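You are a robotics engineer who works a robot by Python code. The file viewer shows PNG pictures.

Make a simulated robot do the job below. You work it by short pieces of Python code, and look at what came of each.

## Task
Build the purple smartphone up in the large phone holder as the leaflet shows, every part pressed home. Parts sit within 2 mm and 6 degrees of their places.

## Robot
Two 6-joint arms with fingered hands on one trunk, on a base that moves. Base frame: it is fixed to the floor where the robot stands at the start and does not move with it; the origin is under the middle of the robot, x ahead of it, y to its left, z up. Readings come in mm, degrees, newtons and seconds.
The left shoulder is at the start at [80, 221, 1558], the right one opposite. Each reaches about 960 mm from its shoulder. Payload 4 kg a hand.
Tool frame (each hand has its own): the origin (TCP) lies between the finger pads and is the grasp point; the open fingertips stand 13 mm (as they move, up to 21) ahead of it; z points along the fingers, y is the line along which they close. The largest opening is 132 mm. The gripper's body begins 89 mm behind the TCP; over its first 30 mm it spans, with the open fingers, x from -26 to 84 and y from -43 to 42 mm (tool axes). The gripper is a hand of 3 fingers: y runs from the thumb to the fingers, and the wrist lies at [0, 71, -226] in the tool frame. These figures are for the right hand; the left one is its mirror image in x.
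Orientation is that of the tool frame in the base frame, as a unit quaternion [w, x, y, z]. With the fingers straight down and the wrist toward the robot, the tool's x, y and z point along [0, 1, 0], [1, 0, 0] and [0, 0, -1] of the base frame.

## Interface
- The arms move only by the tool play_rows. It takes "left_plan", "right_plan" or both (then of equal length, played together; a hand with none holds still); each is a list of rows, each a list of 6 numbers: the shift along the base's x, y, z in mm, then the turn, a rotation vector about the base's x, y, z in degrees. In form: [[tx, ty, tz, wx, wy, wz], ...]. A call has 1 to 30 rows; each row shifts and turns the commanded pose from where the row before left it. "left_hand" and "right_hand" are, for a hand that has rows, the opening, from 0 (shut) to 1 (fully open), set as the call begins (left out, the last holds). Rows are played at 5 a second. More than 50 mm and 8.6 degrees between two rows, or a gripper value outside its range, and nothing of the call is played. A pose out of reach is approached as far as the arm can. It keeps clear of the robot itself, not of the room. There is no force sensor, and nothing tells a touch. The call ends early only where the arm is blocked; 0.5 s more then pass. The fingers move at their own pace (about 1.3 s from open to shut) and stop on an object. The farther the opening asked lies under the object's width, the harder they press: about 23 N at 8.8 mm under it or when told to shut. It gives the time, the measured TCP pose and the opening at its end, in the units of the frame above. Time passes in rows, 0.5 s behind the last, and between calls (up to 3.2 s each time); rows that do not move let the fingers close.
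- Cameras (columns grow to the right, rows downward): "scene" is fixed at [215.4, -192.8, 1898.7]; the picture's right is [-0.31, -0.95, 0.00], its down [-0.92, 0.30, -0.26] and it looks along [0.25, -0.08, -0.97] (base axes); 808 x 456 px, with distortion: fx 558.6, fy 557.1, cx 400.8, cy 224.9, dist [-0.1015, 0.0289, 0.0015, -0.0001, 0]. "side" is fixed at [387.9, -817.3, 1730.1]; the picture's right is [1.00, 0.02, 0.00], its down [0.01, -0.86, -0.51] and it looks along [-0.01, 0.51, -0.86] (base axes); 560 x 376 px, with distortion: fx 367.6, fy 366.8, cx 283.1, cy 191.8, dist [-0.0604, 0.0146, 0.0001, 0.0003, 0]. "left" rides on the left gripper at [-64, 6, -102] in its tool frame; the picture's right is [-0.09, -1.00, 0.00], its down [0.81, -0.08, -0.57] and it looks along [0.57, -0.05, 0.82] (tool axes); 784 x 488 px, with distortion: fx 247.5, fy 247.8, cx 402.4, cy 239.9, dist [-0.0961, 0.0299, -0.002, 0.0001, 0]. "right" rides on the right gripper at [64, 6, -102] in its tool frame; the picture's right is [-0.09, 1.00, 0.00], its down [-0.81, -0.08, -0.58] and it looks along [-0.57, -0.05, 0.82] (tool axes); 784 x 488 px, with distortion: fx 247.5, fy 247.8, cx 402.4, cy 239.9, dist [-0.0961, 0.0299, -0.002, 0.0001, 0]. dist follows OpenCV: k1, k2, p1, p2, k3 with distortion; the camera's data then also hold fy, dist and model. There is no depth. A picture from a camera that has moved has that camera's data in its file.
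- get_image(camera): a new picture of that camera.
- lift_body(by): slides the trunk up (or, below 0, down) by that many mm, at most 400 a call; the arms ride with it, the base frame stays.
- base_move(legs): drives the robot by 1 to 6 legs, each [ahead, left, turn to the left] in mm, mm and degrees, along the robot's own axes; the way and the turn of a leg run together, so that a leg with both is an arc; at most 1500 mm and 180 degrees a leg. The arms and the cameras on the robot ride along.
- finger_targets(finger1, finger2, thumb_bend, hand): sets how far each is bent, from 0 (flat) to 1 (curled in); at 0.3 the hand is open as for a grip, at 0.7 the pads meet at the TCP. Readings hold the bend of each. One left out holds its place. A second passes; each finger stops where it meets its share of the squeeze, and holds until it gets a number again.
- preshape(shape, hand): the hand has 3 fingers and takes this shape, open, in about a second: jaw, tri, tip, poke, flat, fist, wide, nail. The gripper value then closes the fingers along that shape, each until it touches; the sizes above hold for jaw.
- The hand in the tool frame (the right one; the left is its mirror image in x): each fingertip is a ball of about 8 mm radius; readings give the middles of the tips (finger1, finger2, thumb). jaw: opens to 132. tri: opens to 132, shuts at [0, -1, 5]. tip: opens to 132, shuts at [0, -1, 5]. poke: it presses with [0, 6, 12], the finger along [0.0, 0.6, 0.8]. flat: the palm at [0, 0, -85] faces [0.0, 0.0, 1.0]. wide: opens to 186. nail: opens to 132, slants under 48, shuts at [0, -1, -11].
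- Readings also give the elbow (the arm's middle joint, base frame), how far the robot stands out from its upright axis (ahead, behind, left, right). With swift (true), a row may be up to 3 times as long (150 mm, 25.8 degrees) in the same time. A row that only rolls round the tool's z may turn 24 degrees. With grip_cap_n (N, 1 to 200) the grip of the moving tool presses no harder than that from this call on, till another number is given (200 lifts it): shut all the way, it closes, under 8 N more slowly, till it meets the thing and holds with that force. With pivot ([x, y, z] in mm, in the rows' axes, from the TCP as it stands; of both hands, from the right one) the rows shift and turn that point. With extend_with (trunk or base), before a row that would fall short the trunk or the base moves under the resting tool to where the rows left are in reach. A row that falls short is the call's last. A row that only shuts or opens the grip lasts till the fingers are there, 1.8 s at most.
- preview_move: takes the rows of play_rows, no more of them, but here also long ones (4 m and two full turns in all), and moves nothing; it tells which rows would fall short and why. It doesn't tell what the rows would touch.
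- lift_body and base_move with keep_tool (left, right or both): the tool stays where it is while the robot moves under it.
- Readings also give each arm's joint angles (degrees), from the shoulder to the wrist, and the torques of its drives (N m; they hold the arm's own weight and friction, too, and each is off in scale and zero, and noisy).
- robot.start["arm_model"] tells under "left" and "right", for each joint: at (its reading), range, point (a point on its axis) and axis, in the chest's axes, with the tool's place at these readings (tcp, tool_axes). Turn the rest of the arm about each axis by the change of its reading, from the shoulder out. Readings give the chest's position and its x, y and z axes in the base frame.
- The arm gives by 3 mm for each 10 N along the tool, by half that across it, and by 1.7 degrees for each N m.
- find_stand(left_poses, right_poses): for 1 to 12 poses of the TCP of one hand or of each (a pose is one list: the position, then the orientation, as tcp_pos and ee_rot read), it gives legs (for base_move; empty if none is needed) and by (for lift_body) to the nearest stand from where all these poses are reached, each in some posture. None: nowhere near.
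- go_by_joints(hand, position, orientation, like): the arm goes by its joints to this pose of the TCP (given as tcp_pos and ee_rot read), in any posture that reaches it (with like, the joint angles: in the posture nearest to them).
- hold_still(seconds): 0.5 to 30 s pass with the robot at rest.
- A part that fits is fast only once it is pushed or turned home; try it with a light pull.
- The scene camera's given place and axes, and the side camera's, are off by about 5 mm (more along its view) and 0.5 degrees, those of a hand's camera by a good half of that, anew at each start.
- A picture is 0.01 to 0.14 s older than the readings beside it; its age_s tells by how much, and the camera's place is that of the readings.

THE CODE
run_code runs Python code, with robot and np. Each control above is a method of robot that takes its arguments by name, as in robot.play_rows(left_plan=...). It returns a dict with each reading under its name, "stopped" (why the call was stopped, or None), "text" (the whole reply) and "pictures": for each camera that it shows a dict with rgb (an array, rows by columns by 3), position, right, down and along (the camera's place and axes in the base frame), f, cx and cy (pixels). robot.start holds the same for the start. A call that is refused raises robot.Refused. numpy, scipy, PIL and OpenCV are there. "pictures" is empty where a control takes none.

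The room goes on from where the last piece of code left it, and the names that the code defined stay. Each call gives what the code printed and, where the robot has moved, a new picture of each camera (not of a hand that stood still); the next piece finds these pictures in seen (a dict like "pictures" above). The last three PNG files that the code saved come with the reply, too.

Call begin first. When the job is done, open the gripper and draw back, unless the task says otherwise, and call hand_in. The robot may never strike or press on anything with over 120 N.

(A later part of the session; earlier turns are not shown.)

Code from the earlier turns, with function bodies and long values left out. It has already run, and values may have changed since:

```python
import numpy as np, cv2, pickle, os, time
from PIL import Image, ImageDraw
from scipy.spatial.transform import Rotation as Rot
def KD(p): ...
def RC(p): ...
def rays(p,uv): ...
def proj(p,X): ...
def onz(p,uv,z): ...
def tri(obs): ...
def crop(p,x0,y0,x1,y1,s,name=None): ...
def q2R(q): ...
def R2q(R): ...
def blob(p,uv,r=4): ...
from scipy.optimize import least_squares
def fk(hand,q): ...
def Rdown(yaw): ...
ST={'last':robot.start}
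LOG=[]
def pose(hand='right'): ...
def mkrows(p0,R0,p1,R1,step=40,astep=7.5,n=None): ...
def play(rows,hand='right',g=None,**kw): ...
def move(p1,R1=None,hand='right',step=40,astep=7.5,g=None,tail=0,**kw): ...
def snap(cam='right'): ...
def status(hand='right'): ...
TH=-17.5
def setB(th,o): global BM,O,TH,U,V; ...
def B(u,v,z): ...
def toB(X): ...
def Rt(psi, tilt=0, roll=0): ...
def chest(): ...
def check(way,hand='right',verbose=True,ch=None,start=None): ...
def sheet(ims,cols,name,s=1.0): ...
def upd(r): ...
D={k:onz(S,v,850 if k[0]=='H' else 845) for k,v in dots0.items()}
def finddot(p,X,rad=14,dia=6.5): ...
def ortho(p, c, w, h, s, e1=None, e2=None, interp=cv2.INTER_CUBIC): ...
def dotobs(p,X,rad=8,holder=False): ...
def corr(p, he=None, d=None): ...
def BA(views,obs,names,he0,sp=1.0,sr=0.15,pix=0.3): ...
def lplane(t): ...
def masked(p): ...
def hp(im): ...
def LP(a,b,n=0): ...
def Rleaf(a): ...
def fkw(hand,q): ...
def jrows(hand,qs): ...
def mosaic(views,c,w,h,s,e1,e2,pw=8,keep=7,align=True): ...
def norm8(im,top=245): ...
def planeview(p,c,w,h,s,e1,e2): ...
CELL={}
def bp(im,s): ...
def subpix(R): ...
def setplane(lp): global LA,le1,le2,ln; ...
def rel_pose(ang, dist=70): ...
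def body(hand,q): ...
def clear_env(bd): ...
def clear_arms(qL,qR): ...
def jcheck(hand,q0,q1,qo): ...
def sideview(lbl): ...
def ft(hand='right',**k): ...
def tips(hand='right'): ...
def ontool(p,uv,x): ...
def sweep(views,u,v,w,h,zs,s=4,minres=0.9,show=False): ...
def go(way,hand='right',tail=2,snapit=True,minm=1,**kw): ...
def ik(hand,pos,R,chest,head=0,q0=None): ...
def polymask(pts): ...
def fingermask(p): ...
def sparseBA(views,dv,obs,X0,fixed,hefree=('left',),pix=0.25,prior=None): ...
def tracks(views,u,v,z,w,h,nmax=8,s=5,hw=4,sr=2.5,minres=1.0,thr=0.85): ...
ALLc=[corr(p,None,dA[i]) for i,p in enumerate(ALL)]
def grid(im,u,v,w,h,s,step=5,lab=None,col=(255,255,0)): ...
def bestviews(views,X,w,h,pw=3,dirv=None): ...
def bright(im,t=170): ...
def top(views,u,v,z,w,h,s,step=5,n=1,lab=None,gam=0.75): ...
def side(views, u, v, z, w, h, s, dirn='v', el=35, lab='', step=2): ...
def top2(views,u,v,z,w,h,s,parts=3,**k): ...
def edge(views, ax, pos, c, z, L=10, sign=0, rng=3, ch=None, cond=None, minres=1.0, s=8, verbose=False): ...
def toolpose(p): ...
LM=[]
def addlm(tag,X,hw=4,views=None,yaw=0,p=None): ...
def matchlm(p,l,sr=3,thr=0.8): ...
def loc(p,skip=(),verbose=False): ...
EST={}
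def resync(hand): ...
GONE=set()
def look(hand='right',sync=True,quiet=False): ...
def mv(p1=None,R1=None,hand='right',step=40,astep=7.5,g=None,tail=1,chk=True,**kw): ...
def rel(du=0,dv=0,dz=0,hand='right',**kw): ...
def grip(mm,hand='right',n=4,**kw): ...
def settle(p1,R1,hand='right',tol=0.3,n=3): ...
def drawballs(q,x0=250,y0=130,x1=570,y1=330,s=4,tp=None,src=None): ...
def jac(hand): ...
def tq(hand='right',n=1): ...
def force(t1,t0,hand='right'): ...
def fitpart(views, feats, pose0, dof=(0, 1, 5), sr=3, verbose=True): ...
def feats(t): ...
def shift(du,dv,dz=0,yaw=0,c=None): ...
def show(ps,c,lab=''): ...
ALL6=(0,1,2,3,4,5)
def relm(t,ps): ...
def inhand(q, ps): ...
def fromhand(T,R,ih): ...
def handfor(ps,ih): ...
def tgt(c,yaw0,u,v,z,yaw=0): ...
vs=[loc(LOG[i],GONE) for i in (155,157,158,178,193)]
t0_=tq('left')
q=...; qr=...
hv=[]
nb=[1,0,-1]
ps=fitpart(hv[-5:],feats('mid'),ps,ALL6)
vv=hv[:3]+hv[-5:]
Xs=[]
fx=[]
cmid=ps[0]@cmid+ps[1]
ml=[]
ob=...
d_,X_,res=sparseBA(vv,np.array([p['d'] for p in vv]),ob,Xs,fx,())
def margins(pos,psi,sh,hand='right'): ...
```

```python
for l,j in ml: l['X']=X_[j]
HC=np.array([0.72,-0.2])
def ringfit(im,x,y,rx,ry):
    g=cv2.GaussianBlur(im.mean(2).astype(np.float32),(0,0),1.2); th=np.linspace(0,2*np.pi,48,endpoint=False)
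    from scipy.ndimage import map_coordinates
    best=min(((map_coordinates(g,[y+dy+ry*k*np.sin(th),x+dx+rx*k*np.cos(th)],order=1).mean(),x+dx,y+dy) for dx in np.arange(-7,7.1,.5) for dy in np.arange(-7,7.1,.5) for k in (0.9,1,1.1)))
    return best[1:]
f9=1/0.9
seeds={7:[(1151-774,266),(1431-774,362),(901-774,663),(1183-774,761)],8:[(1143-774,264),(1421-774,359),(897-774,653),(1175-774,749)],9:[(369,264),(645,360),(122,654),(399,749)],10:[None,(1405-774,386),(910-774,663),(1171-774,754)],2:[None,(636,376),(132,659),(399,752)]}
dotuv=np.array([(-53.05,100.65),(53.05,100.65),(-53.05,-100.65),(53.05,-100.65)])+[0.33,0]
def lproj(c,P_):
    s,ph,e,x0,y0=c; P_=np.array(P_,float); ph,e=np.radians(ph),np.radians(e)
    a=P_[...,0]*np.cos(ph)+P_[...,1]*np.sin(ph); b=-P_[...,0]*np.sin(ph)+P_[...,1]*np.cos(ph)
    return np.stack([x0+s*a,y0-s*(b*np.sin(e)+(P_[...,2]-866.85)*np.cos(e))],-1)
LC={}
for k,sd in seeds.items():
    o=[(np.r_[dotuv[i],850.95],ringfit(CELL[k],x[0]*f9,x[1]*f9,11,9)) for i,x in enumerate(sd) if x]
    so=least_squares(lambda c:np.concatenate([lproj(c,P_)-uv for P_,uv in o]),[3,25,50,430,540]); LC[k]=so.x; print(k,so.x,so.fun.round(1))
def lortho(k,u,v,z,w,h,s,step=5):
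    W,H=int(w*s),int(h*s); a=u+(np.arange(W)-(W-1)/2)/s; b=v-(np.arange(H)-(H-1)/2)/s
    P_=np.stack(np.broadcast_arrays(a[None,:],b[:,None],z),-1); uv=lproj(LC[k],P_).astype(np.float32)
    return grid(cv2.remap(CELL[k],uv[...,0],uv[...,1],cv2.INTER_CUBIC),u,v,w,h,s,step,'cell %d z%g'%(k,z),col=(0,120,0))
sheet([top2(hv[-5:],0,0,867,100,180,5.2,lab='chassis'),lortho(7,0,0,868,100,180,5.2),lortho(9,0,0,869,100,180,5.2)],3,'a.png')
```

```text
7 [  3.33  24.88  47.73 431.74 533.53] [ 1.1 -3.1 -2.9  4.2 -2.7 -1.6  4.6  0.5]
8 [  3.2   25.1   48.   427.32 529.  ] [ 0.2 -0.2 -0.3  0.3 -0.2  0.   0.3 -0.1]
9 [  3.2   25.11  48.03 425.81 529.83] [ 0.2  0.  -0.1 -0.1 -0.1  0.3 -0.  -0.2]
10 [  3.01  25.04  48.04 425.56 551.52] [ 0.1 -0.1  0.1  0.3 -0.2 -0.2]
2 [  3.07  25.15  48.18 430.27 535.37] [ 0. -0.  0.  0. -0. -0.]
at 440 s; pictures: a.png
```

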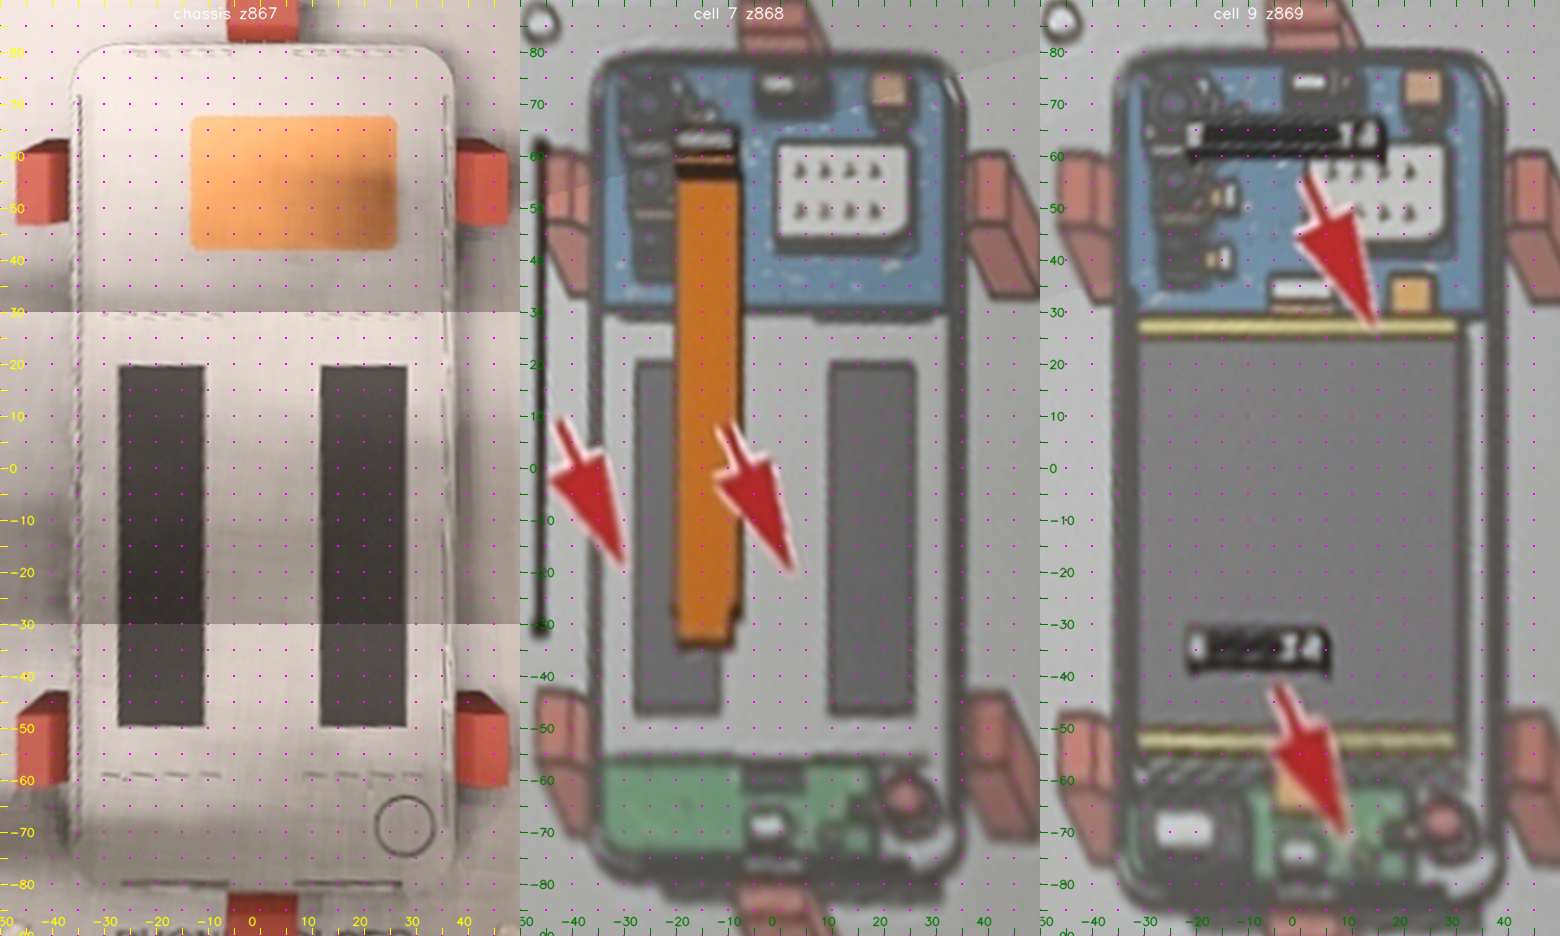

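```python
def fitcell(k,sd,rx):
    o=[(np.r_[dotuv[i],850.95],ringfit(CELL[k],x[0]*f9,x[1]*f9,rx,rx*.76)) for i,x in enumerate(sd) if x]
    so=least_squares(lambda c:np.concatenate([lproj([c[0],25.07,48.03,c[1],c[2]],P_)-uv for P_,uv in o]),[3,430,540]); LC[k]=np.array([so.x[0],25.07,48.03,*so.x[1:]]); print(k,so.x,so.fun.round(1))
fitcell(7,seeds[8],11)
sheet([CELL[k][250:] for k in (3,5,6)],3,'a.png',0.6)
bl=[-1,-1,2]
print('board L',edge(ALLc,'u',230.8,0,853,20,1,ch=[0,-1,1],rng=2),'R',edge(ALLc,'u',299.2,0,853,20,-1,ch=[0,-1,1],rng=2))
print('far',[edge(ALLc,'v',29.4,c,853,14,-1,ch=[0,-1,1],rng=2,cond=lambda s:s<.1) for c in (248,285)],'near',[edge(ALLc,'v',-19.5,c,853,14,1,ch=[0,-1,1],rng=2,cond=lambda s:s>-.1) for c in (245,285)])
sheet([top(hv[-5:],0.7,55,867,84,64,9,lab='seat'),top(ALLc,265,5,853.3,84,64,9,lab='board')],2,'b.png')
```

```text
7 [  3.2  428.7  528.17] [-0.1  0.  -0.2 -0.2 -0.   0.2  0.4 -0.1]
board L (230.27, 852.92, 16, 0.03) R (299.39, 852.81, 15, 0.05)
far [(29.44, 853.06, 5, 0.04), (29.32, 853.19, 4, 0.02)] near [(-19.43, 853.35, 9, 0.02), (-19.47, 853.07, 8, 0.02)]
at 440 s; pictures: a.png, b.png
```

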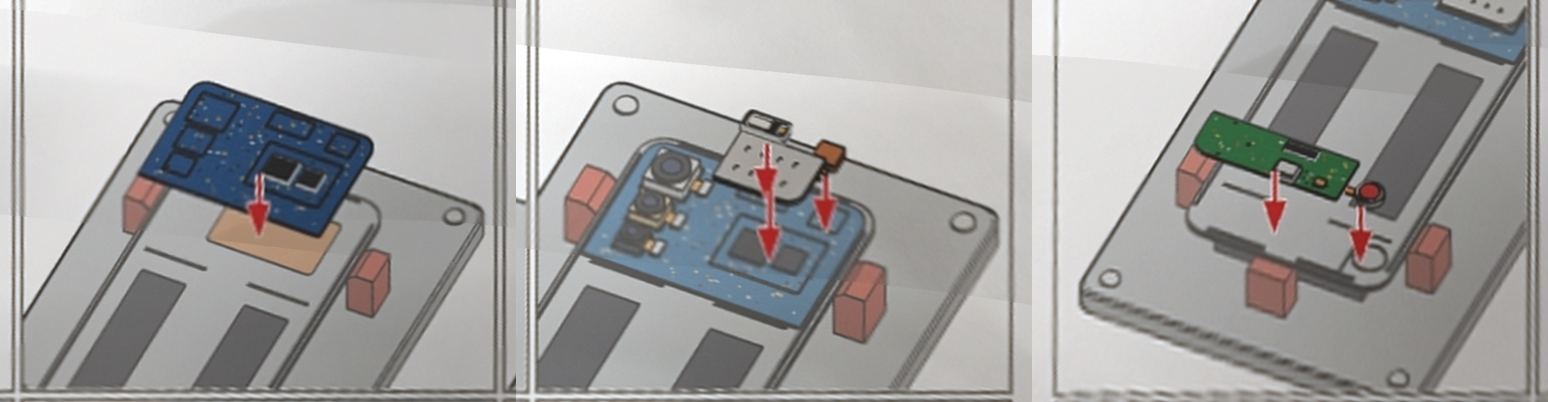

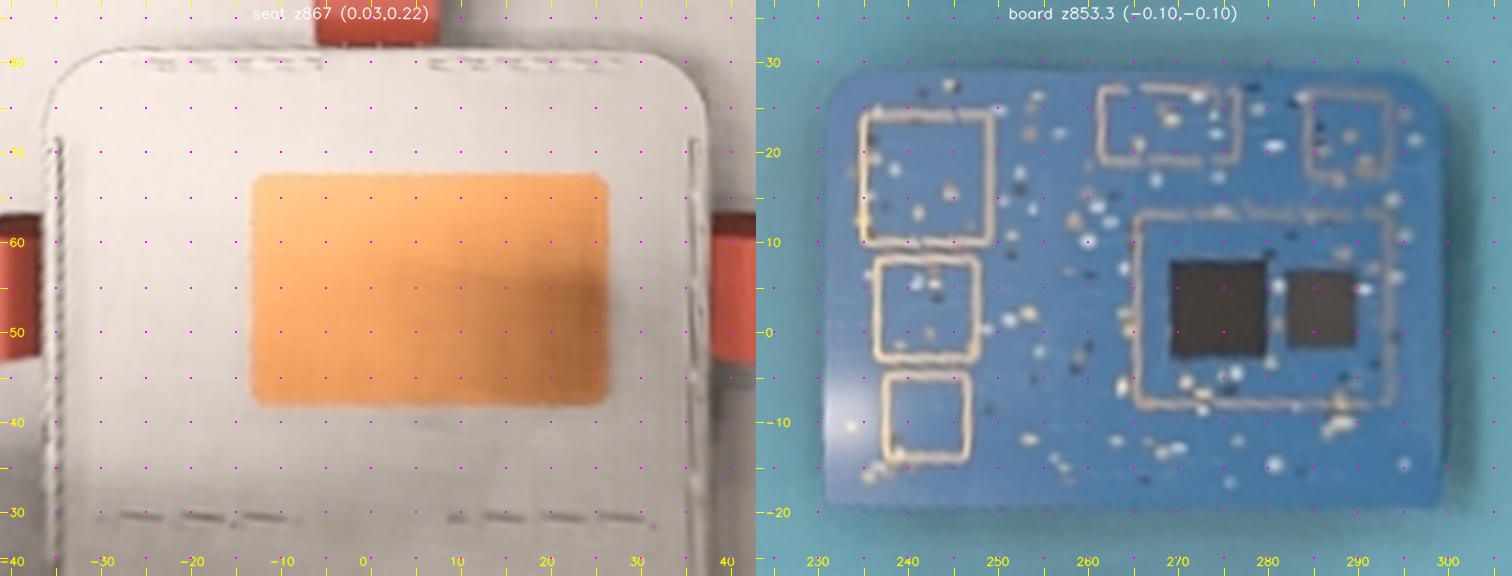

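```python
def body(hand,q):
    c,h=chest(); H=Rot.from_euler('z',h,degrees=True).as_matrix(); p,R,pts=fk(hand,q); p=H@p+c; R=H@R; pts=[H@x+c for x in pts]
    sx=1 if hand=='right' else -1; T=lambda *a:p+R@np.array(a,float)
    segs=[(pts[1],pts[3],65),(pts[3],pts[5],52),(pts[5],T(0,0,-165),50),(T(0,0,-165),T(0,0,-118),42),(T(0,0,-150),T(64*sx,6,-112),20),(T(0,0,-150),T(-60*sx,6,-150),18)]
    for t in ST['last'][hand+'_fingertips']:
        s_=1 if abs(t[0])>5 else -1; k=(t[0],s_*(33+0.36*abs(t[1])),-48); segs+=[(T(t[0],s_*32,-88),T(*k),13),(T(*k),T(*t),11)]
    return np.array([np.r_[a+(b-a)*t,r] for a,b,r in segs for t in np.linspace(0,1,7)])
def pathok(p1,R1,hand):
    p0,R0=EST[hand]; c,h=chest(); q=ST['last'][hand+'_joint angles']; other='left' if hand=='right' else 'right'; bo=body(other,ST['last'][other+'_joint angles'])
    p,R=p0.copy(),R0.copy(); mg=999;em=0;cl=999;lf=999
    for w in mkrows(p0,R0,p1,R1,30,12):
        p=p+w[:3]; R=Rot.from_rotvec(np.radians(w[3:])).as_matrix()@R
        q,e,m=ik(hand,p,R,c,h,q); mg=min(mg,m); em=max(em,e); b=body(hand,q)
        cl=min(cl,(np.linalg.norm(b[:,None,:3]-bo[None,:,:3],axis=2)-b[:,None,3]-bo[None,:,3]).min()); lf=min(lf,clear_env(b)[1])
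    return mg,em,cl,lf,q
def mv(p1=None,R1=None,hand='right',step=40,astep=7.5,g=None,tail=1,chk=True,**kw):
    p0,R0=EST[hand]; p1=p0 if p1 is None else np.array(p1,float); R1=R0 if R1 is None else R1
    if chk and (np.linalg.norm(p1-p0)>15 or Rot.from_matrix(R1@R0.T).magnitude()>0.1):
        m,e,cl,lf,q=pathok(p1,R1,hand)
        if m<0.5 or e>1 or cl<5 or lf<10: raise Exception('path not ok: margin %.0f err %.1f arms %.0f leaflet %.0f q %s to %s'%(m,e,cl,lf,np.round(q),toB(p1)))
    r=play(mkrows(p0,R0,p1,R1,step,astep)+[[0]*6]*tail,hand,g,**kw)
    EST[hand]=[p1.copy(),R1.copy()]
    if r.get('stopped') or 'out of reach' in r['text']: resync(hand); raise Exception('move cut short: '+str(r.get('stopped')))
    return r
def baseto(u,v):
    c=toB(chest()[0]); upd(robot.base_move(legs=[[float(v-c[1]),float(-(u-c[0])),0]])); resync('left'); resync('right'); print('chest',toB(chest()[0]))
mv(B(100,-20,940),Rt(-90),chk=False); mv(B(-330,0,940),Rt(-90),'left')
baseto(110,-490)
mv(B(220,0,950),Rt(0,0,-30)); mv(B(230,0,940),Rt(90)); mv(B(264.8,5,900),Rt(180))
upd(robot.preshape(shape='jaw',hand='right')); grip(60,n=6); tips()
cb=B(264.83,4.97,853.2)
q=settle(B(264.83,5,868),Rt(180)); status()
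```

```text
chest [ 106.09 -490.5  1558.6 ]
jaw 59.9 [[12.0, 37.6, 5.5], [-11.3, 37.4, 5.6], [0.6, -39.5, 5.0]] [0.52, 0.52, 0.52]
settle r 213 T [264.59   4.97 867.87] err [-0.24 -0.03 -0.13] rot [ 0.53  0.34 -0.1 ] n 27 it 2
right pos [470.6, -511.3, 868.3] q [0.005, -0.595, 0.804, -0.002] gap 59.9 J [-10.2, -3.4, 0.0, 84.9, -9.9, -41.8, -164.4]
at 460 s; pictures: scene, right, left, side
```

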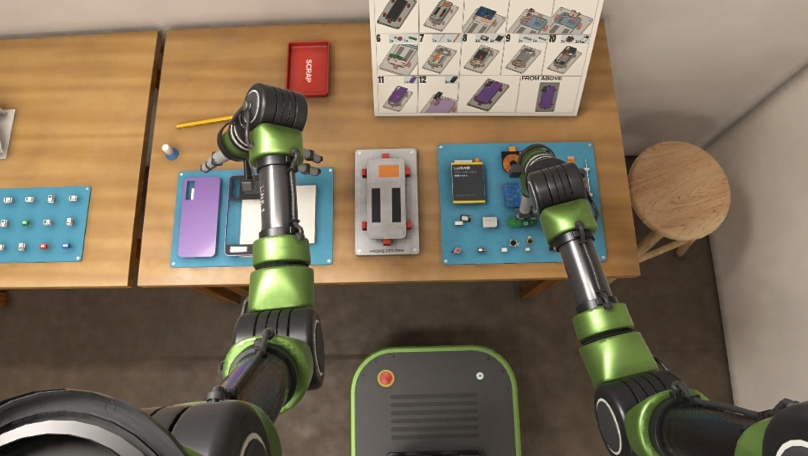

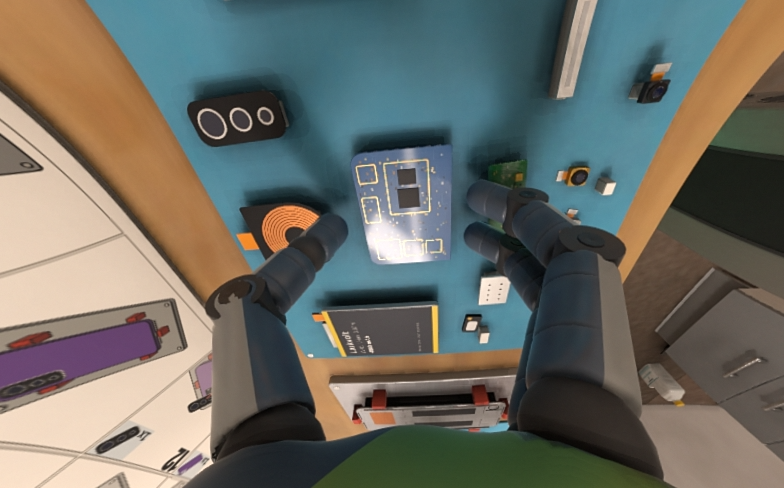

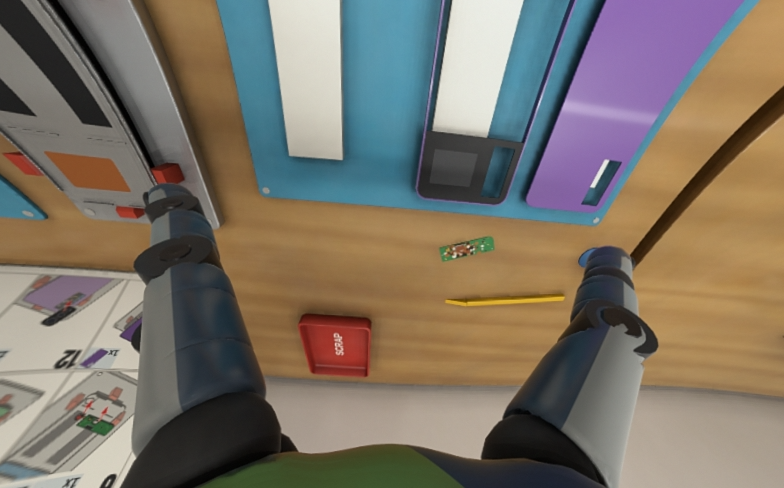

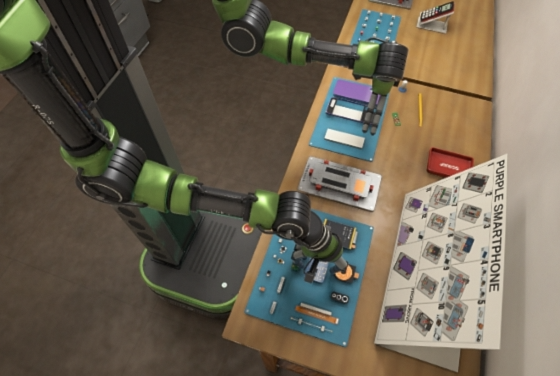

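```python
from scipy.ndimage import map_coordinates
RB=(7.7,7.7,8.7)
def fitballs(q,which=(0,1,2),free_r=False):
    T,R=toolpose(q); g=np.log(q['rgb'].astype(np.float32)+12); out=np.array(q['tips'],float); sx=1 if q['cam']=='right' else -1; out[:,0]=(12*sx,-12*sx,0); sc=[]
    g=[cv2.GaussianBlur(g[...,k],(0,0),0.5) for k in range(3)]
    for i in which:
        t=out[i].copy(); sg=-1 if i<2 else 1
        def score(y,z,r):
            c=T+R@np.array([t[0],y,z]); d=c-q['position']; L=np.linalg.norm(d); d/=L
            a=R@np.array([0,sg*1.,0.55]); a-=d*(a@d); a/=np.linalg.norm(a); b=np.cross(d,a); th=np.radians(np.linspace(-75,75,31))[:,None]; e=a*np.cos(th)+b*np.sin(th)
            ui=proj(q,c+(r-0.45)*e); uo=proj(q,c+(r+0.45)*e)
            df=np.array([map_coordinates(x,uo.T[::-1],order=1)-map_coordinates(x,ui.T[::-1],order=1) for x in g])
            return np.sqrt(np.linalg.norm(df,axis=0)+0.02).mean()
        best=max((score(t[1]+dy,t[2]+dz,RB[i]),t[1]+dy,t[2]+dz) for dy in np.arange(-1.6,1.7,.4) for dz in np.arange(-2,2.1,.5))
        best=max((score(best[1]+dy,best[2]+dz,r),best[1]+dy,best[2]+dz,r) for dy in np.arange(-.3,.31,.1) for dz in np.arange(-.45,.46,.15) for r in ((RB[i]-.3,RB[i],RB[i]+.3) if free_r else (RB[i],)))
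        out[i,1:]=best[1:3]; sc.append((round(float(best[0]),2),round(best[3],1)))
    q['ft']=out; q['fw']=toB(T+out@R.T); q['fsc']=sc; return out
grip(52.5,n=5); q=settle(B(259,5.6,868),Rt(180),n=2); tips(); print(fitballs(q,free_r=True),q['fsc'],q['fw'])
Image.fromarray(drawballs(q,280,140,560,290,4,tp=q['ft'])).save('a.png')
```

```text
settle r 215 T [259.06   5.85 868.52] err [0.06 0.25 0.52] rot [-0.17  0.29 -0.05] n 26 it 1
jaw 52.5 [[12.0, 34.3, 4.8], [-12.1, 33.9, 4.4], [-0.6, -35.0, 4.7]] [0.54, 0.54, 0.54]
[[ 12.    33.2    4.45]
 [-12.    34.5    6.05]
 [  0.   -35.     4.35]] [(0.55, 7.4), (0.88, 7.7), (0.8, 8.7)] [[271.01 -27.37 864.11]
 [247.   -28.66 862.63]
 [259.07  40.84 864.06]]
at 463 s; pictures: scene, right, side, a.png
```

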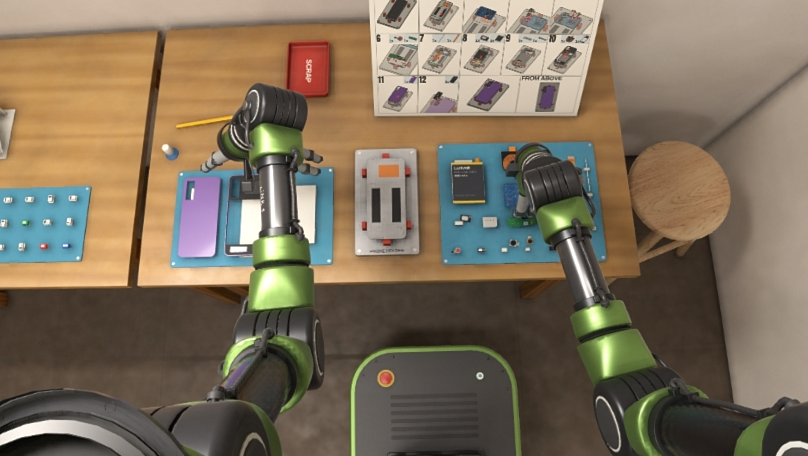

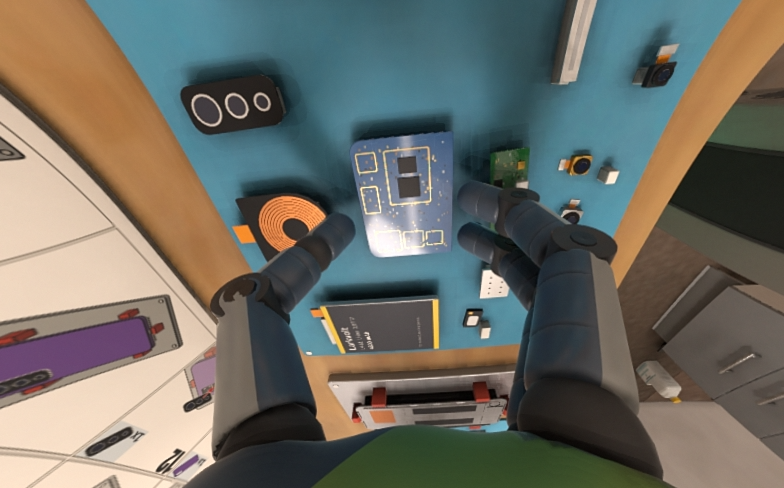

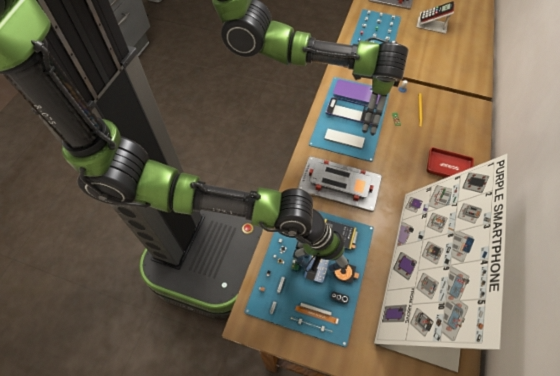

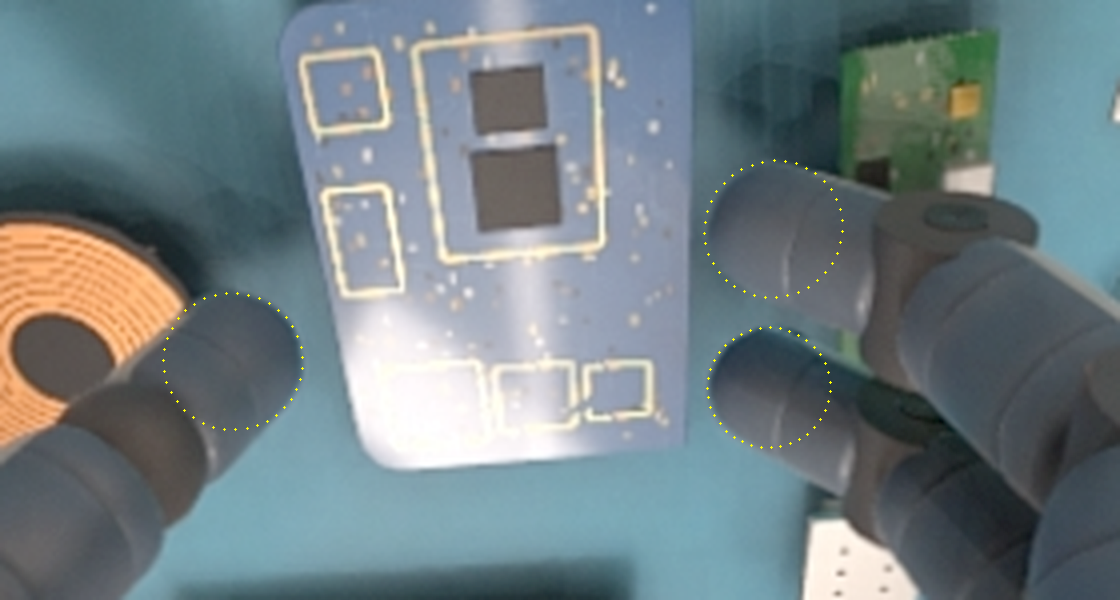

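```python
q=settle(B(267.5,5.4,866),Rt(180),n=2); t0_=tq()
mv(B(267.5,5.4,861),Rt(180),step=2,tail=2); q=look(); fitballs(q); print(q['fw'],force(tq(),t0_))
mv(B(267.5,5.4,858.9),Rt(180),step=1,tail=2); q=look(sync=False); print(force(tq(),t0_))
for t in ('sub','coil','board'): show(fitpart([q],feats(t),shift(0,0),verbose=False),np.zeros(3)+np.mean([l['X'] for l in feats(t)],0),t+str(toB(np.mean([l['X'] for l in feats(t)],0))))
GONE.add('board')
grip(45.5,n=8,grip_cap_n=4); tips(); q=look(sync=False); ps=fitpart([q],feats('board'),shift(0,0),ALL6); show(ps,cb)
rel(dz=3,step=1,tail=3); tips(); q=look(sync=False); ps=fitpart([q],feats('board'),shift(0,0,2.5),ALL6); show(ps,cb)
```

```text
settle r 217 T [267.16   5.89 866.3 ] err [-0.34  0.49  0.3 ] rot [ 0.33  0.19 -0.16] n 22 it 1
look r 218 T [267.93   5.6  860.89] dev [ 0.43  0.2  -0.11] rot [-0.25 -0.26 -0.14] n 21 sz 0.08
[[279.87 -27.95 856.43]
 [255.88 -28.9  854.28]
 [268.04  40.58 855.89]] [-0.11 -0.27  0.34]
look r 219 T [267.14   5.71 858.76] dev [-0.36  0.31 -0.14] rot [ 0.26  0.24 -0.21] n 20 sz 0.07
[ 0.05 -0.71  1.57]
fit failed 0
sub[270.19 -44.78 853.24] centre [270.19 -44.78 853.24] rot [0. 0. 0.]
coil[256.61  78.3  852.71] centre [256.65  78.44 852.71] rot [0.   0.   0.25]
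board[268.66  10.97 853.26] centre [268.64  10.81 853.26] rot [0.   0.   0.34]
jaw 45.9 [[12.3, 31.3, 4.8], [-11.4, 31.4, 5.3], [0.2, -32.7, 3.9]] [0.56, 0.56, 0.56]
look r 220 T [267.09   5.56 858.98] dev [-0.41  0.16  0.08] rot [ 0.33  0.22 -0.24] n 20 sz 0.08
  fit n 4 res 0.05
 centre [264.78   5.71 853.44] rot [1.37 0.38 0.22]
jaw 45.9 [[12.3, 31.3, 4.8], [-11.4, 31.4, 5.3], [0.2, -32.7, 3.9]] [0.56, 0.56, 0.56]
look r 221 T [266.7    5.47 861.57] dev [-0.8   0.07 -0.33] rot [ 0.21  0.22 -0.21] n 20 sz 0.08
  fit n 4 res 0.04
 centre [264.19   5.88 854.93] rot [-0.21  1.15  0.11]
at 470 s; pictures: scene, right, side
```

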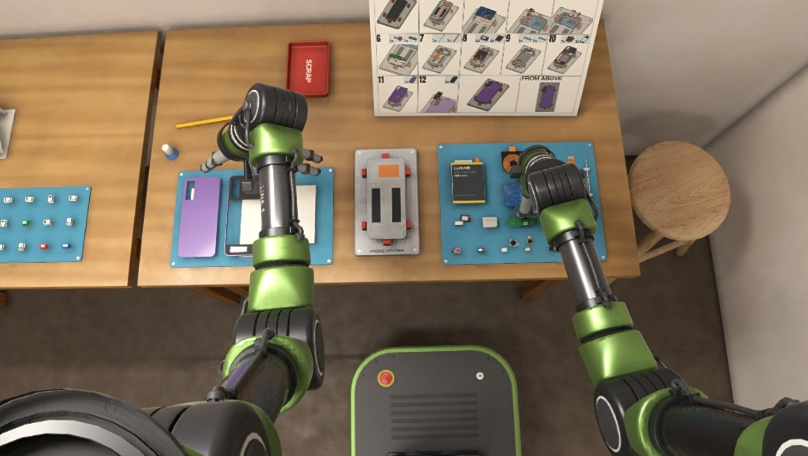

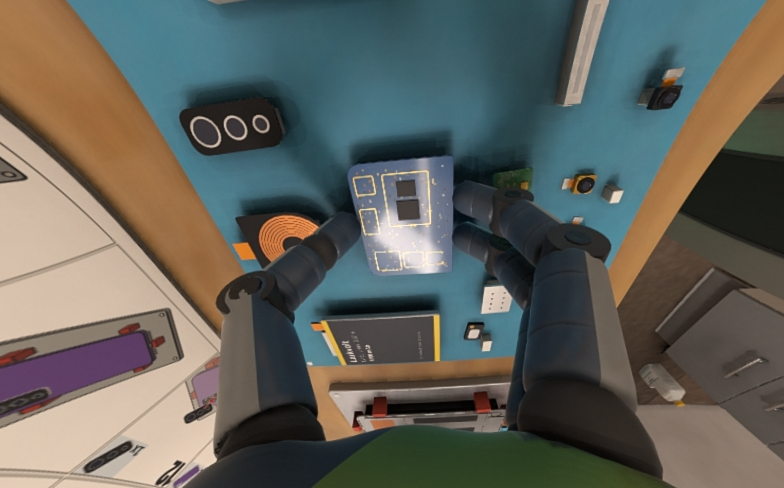

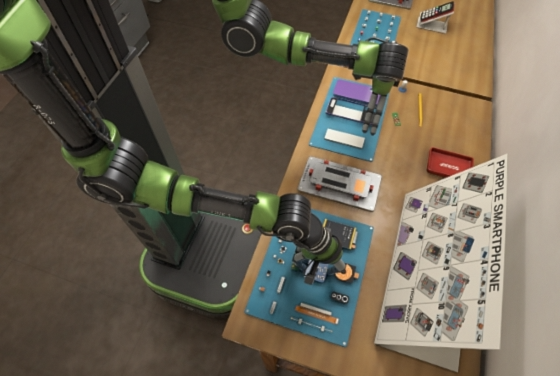

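```python
for a in ((269.3,7.8),(279.5,7.8),(269.3,-2.7),(289,-1.6),(289,6.8),(265,13.3),(293.3,13.3),(293.3,-7.8),(265,-7.8),(242,9),(242,-4),(261,19),(277,25),(289,22),(249,24)):
    addlm('board',B(*a,853.3 if not(268<a[0]<290 and -3<a[1]<8) else 853.9),3.6)
rel(dz=10,step=3); rel(dz=25,step=8); tips()
upd(robot.preshape(shape='jaw',hand='left')); grip(20,'left',6)
mv(B(-200,10,945),Rt(0,0,-32),'left'); mv(B(-150,15,920),Rt(90),'left'); mv(B(-128,15,880),Rt(90),'left',tail=2); ql=look('left')
q=look(); ps=fitpart([q],feats('board'),shift(2,1,36),ALL6,sr=4); show(ps,cb); ih=inhand(q,ps); print(ih[0]@cb+ih[1])
mv(B(3,54.5,897),None,step=25,tail=2); q=look(); ql=look('left'); tips()
g=fromhand(q['T'],q['R'],ih); ps=fitpart([q,ql],feats('board'),g,ALL6); show(ps,cb); ih=inhand(q,ps); print(ih[0]@cb+ih[1])
```

```text
jaw 45.9 [[12.3, 31.3, 4.8], [-11.4, 31.4, 5.3], [0.2, -32.7, 3.9]] [0.56, 0.56, 0.56]
look l 222 T [-125.59   17.41  881.24] dev [2.41 2.41 1.24] rot [-0.18 -0.22 -0.1 ] n 14 sz 0.15
look r 223 T [267.1    5.36 896.35] dev [-0.4  -0.04 -0.55] rot [ 0.21  0.22 -0.14] n 19 sz 0.12
  fit n 14 res 0.11
 centre [264.99   5.65 889.58] rot [-0.13 -1.16  0.27]
[-2.08 -0.26  6.78]
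look r 224 T [  2.89  53.5  898.01] dev [-0.11 -1.    1.01] rot [ 0.07 -0.02 -0.05] n 10 sz 0.12
look l 225 T [-125.98   17.22  881.43] dev [-0.39 -0.19  0.19] rot [ 0.09 -0.06 -0.02] n 8 sz 0.16
jaw 45.9 [[12.3, 31.3, 4.8], [-11.4, 31.4, 5.3], [0.2, -32.7, 3.9]] [0.56, 0.56, 0.56]
  fit n 29 res 0.14
 centre [  0.85  53.95 891.45] rot [-1.57 -0.53  0.2 ]
[-2.02 -0.41  6.57]
at 487 s; pictures: scene, right, left, side
```

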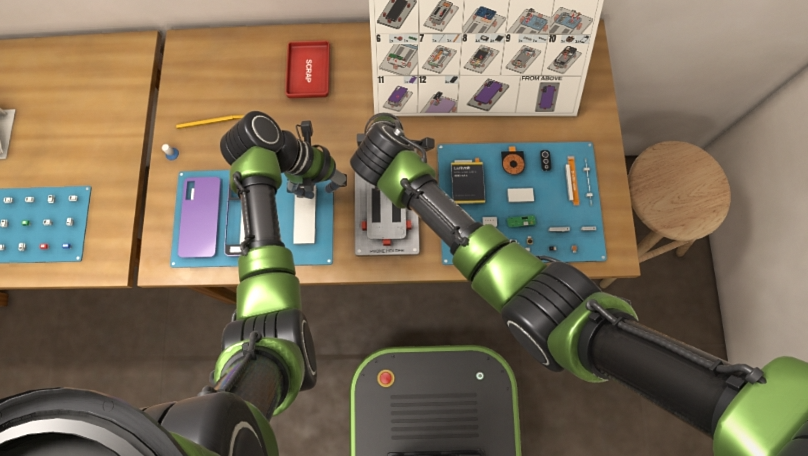

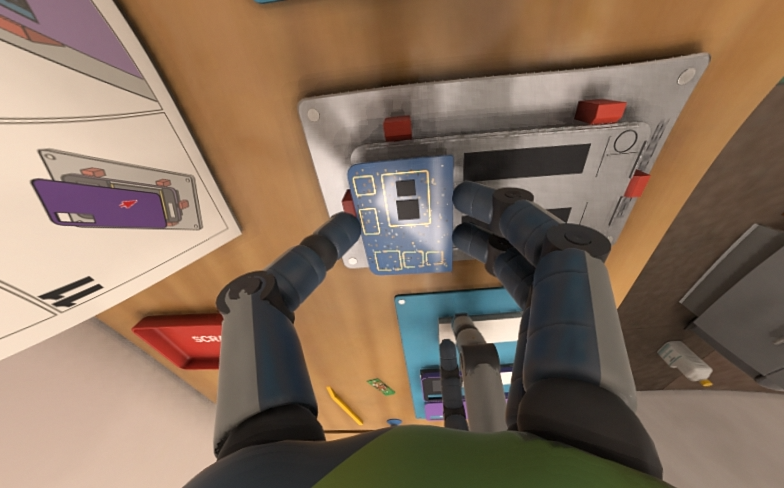

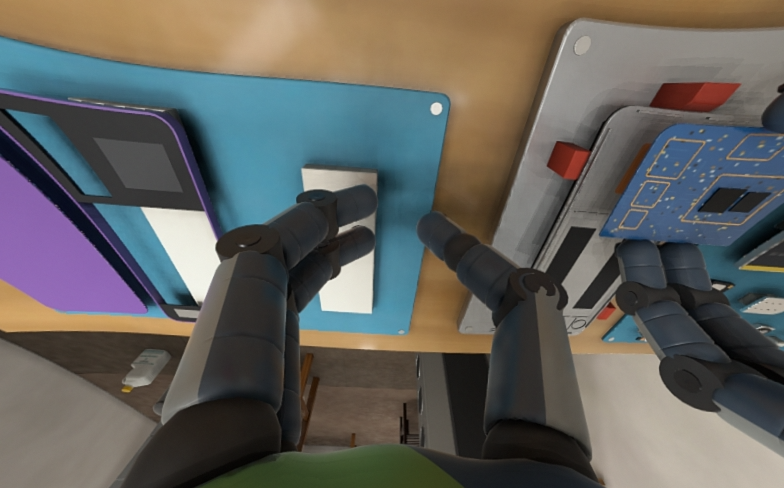

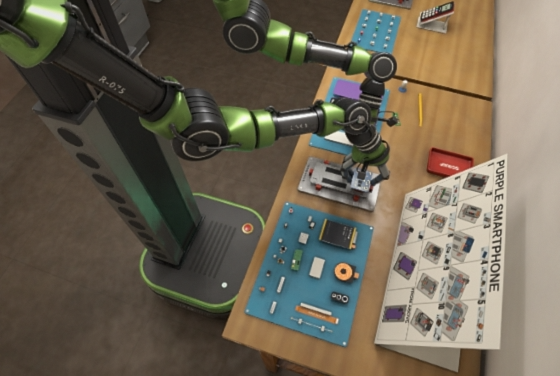

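```python
def yawof(R): 
    a=R@U; return np.degrees(np.arctan2(a@V,a@U))
def aim(tagname,c,ps,uv,yaw,Tz,hand='right',obs='left',tol=0.25,n=4,dof=ALL6):
    # servo the held part's point c to uv / yaw with the TCP at height Tz
    global q,ql
    for i in range(n):
        T,R=EST[hand]; cw=ps[0]@c+ps[1]; Rz=Rot.from_euler('z',yaw-yawof(ps[0]),degrees=True).as_matrix()
        if i and abs(yaw-yawof(ps[0]))<0.5: Rz=np.eye(3)
        T1=B(uv[0],uv[1],0)+Rz@(T-cw); T1[2]=Tz; ih=(R.T@ps[0],R.T@(ps[1]-T))
        mv(T1,Rz@R,hand,step=5,tail=2); q=look(hand,quiet=True); vs=[q]
        if obs: ql=look(obs,quiet=True); vs.append(ql)
        ps=fitpart(vs,feats(tagname),fromhand(q['T'],q['R'],ih),dof,verbose=False); e=toB(ps[0]@c+ps[1])
        print('aim',q['id'],'part',e,'yaw %.2f'%yawof(ps[0]),'Tz %.2f'%q['T'][2],'gap',q['gap'])
        if np.abs(e[:2]-uv).max()<tol and abs(q['T'][2]-Tz)<0.45: break
    return ps
ps=aim('board',cb,ps,np.array([0.72,54.5]),-0.1,885,n=2)
ps=aim('board',cb,ps,np.array([0.72,54.5]),-0.1,882.2)
grip(56,n=4); q=look(sync=False); ql=look('left',quiet=True)
ps=fitpart([q,ql],feats('board'),tgt(cb,0,0.72,54.5,869),ALL6,sr=4); show(ps,cb,'released')
rel(dz=14,step=6); q=look(); ql=look('left',quiet=True); ps=fitpart([q,ql],feats('board'),ps,ALL6); show(ps,cb,'clear')
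```

```text
aim 226 part [  1.35  54.44 877.78] yaw 0.28 Tz 884.41 gap 45.9
aim 228 part [  0.69  54.46 877.9 ] yaw 0.34 Tz 884.48 gap 45.9
aim 230 part [  0.66  54.49 875.95] yaw -0.19 Tz 882.48 gap 45.9
look r 232 T [  2.66  53.75 882.58] dev [ 0.02 -0.19  0.1 ] rot [ 0.05 -0.02 -0.02] n 9 sz 0.11
  fit n 36 res 0.24
released centre [  0.76  54.72 867.77] rot [ 0.29 -0.   -0.16]
look r 234 T [  2.61  54.28 896.25] dev [-0.04  0.34 -0.22] rot [-0.03  0.07 -0.03] n 12 sz 0.12
  fit n 36 res 0.15
clear centre [  0.81  54.79 867.72] rot [ 0.26 -0.04 -0.08]
at 492 s; pictures: scene, right, side
```

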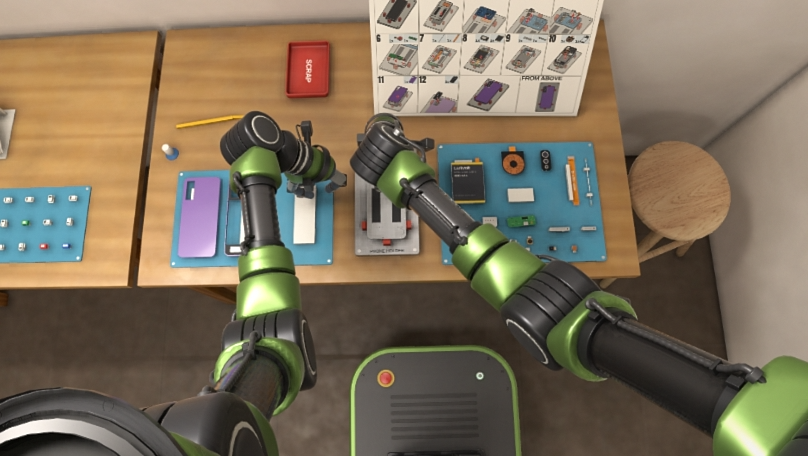

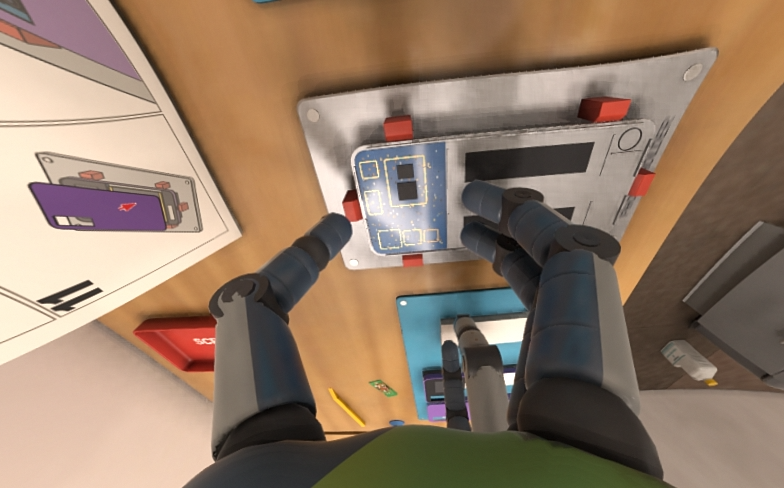

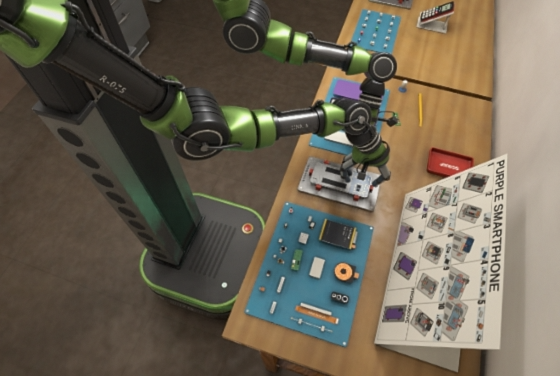

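```python
def pushdown(Fmax=15,hand='right',first=None,stepz=1.5,nmax=10,obs=None):
    t0=tq(hand); log=[]
    for i in range(nmax):
        rel(0,0,-(first if (first and i==0) else stepz),hand=hand,step=1.5,tail=1,chk=False); q=look(hand,sync=False,quiet=True); F=force(tq(hand),t0,hand)
        log.append('%.1f/%.1f/%.1fN'%(EST[hand][0][2],q['T'][2],F[2]))
        if F[2]>Fmax or (q['T'][2]-EST[hand][0][2])>Fmax*0.3+1.2: break
    print('push cmd/true/F:',' '.join(log)); play([[0]*6]*3,hand); return q
grip(16,n=5); mv(B(-3,54.5,886),Rt(180),step=6,tail=2); q=look()
pushdown(16,first=2.5); mv(B(-3,54.5,897),None,step=5); q=look(); ql=look('left',quiet=True); ps=fitpart([q,ql],feats('board'),ps,ALL6); show(ps,cb,'pressed')
relm('board',ps); GONE.discard('board'); PB=ps; cbn=ps[0]@cb+ps[1]
upd(robot.preshape(shape='wide',hand='right')); mv(B(0,-10,900),Rt(110)); hv2=[look(quiet=True)]
for w,psi in (((0,90,893),100),((30,100,893),110)):
    mv(B(*w),Rt(psi),tail=2); hv2.append(look(quiet=True))
Image.fromarray(top(hv2,0.7,55,868,84,64,14,lab='board in seat')).save('a.png')
```

```text
look r 236 T [ -2.74  54.41 887.29] dev [ 0.26 -0.09  1.29] rot [ 0.13  0.1  -0.18] n 10 sz 0.13
push cmd/true/F: 884.8/884.4/0.4N 883.3/882.6/0.4N 881.8/881.5/1.8N 880.3/881.7/4.8N 878.8/881.2/7.6N 877.3/881.6/12.1N 875.8/881.3/14.2N 874.3/881.3/14.9N
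look r 245 T [ -3.5   54.44 896.21] dev [-0.5  -0.06 -0.79] rot [-0.03 -0.04 -0.04] n 13 sz 0.13
  fit n 25 res 0.12
pressed centre [  0.55  54.54 867.82] rot [ 0.29  0.04 -0.06]
Traceback (most recent call last):
  File "code69", line 14, in <module>
    mv(B(*w),Rt(psi),tail=2); hv2.append(look(quiet=True))
    ~~^^^^^^^^^^^^^^^^^^^^^^
  File "code64", line 21, in mv
    if m<0.5 or e>1 or cl<5 or lf<10: raise Exception('path not ok: margin %.0f err %.1f arms %.0f leaflet %.0f q %s to %s'%(m,e,cl,lf,np.round(q),toB(p1)))
                                      ^^^^^^^^^^^^^^^^^^^^^^^^^^^^^^^^^^^^^^^^^^^^^^^^^^^^^^^^^^^^^^^^^^^^^^^^^^^^^^^^^^^^^^^^^^^^^^^^^^^^^^^^^^^^^^^^^^^^^^
Exception: path not ok: margin 11 err 38.4 arms -18 leaflet 108 q [-39.  48.   0.  13. -34. -80. -49.] to [  0.  90. 893.]
at 508 s; pictures: scene, right, side
```

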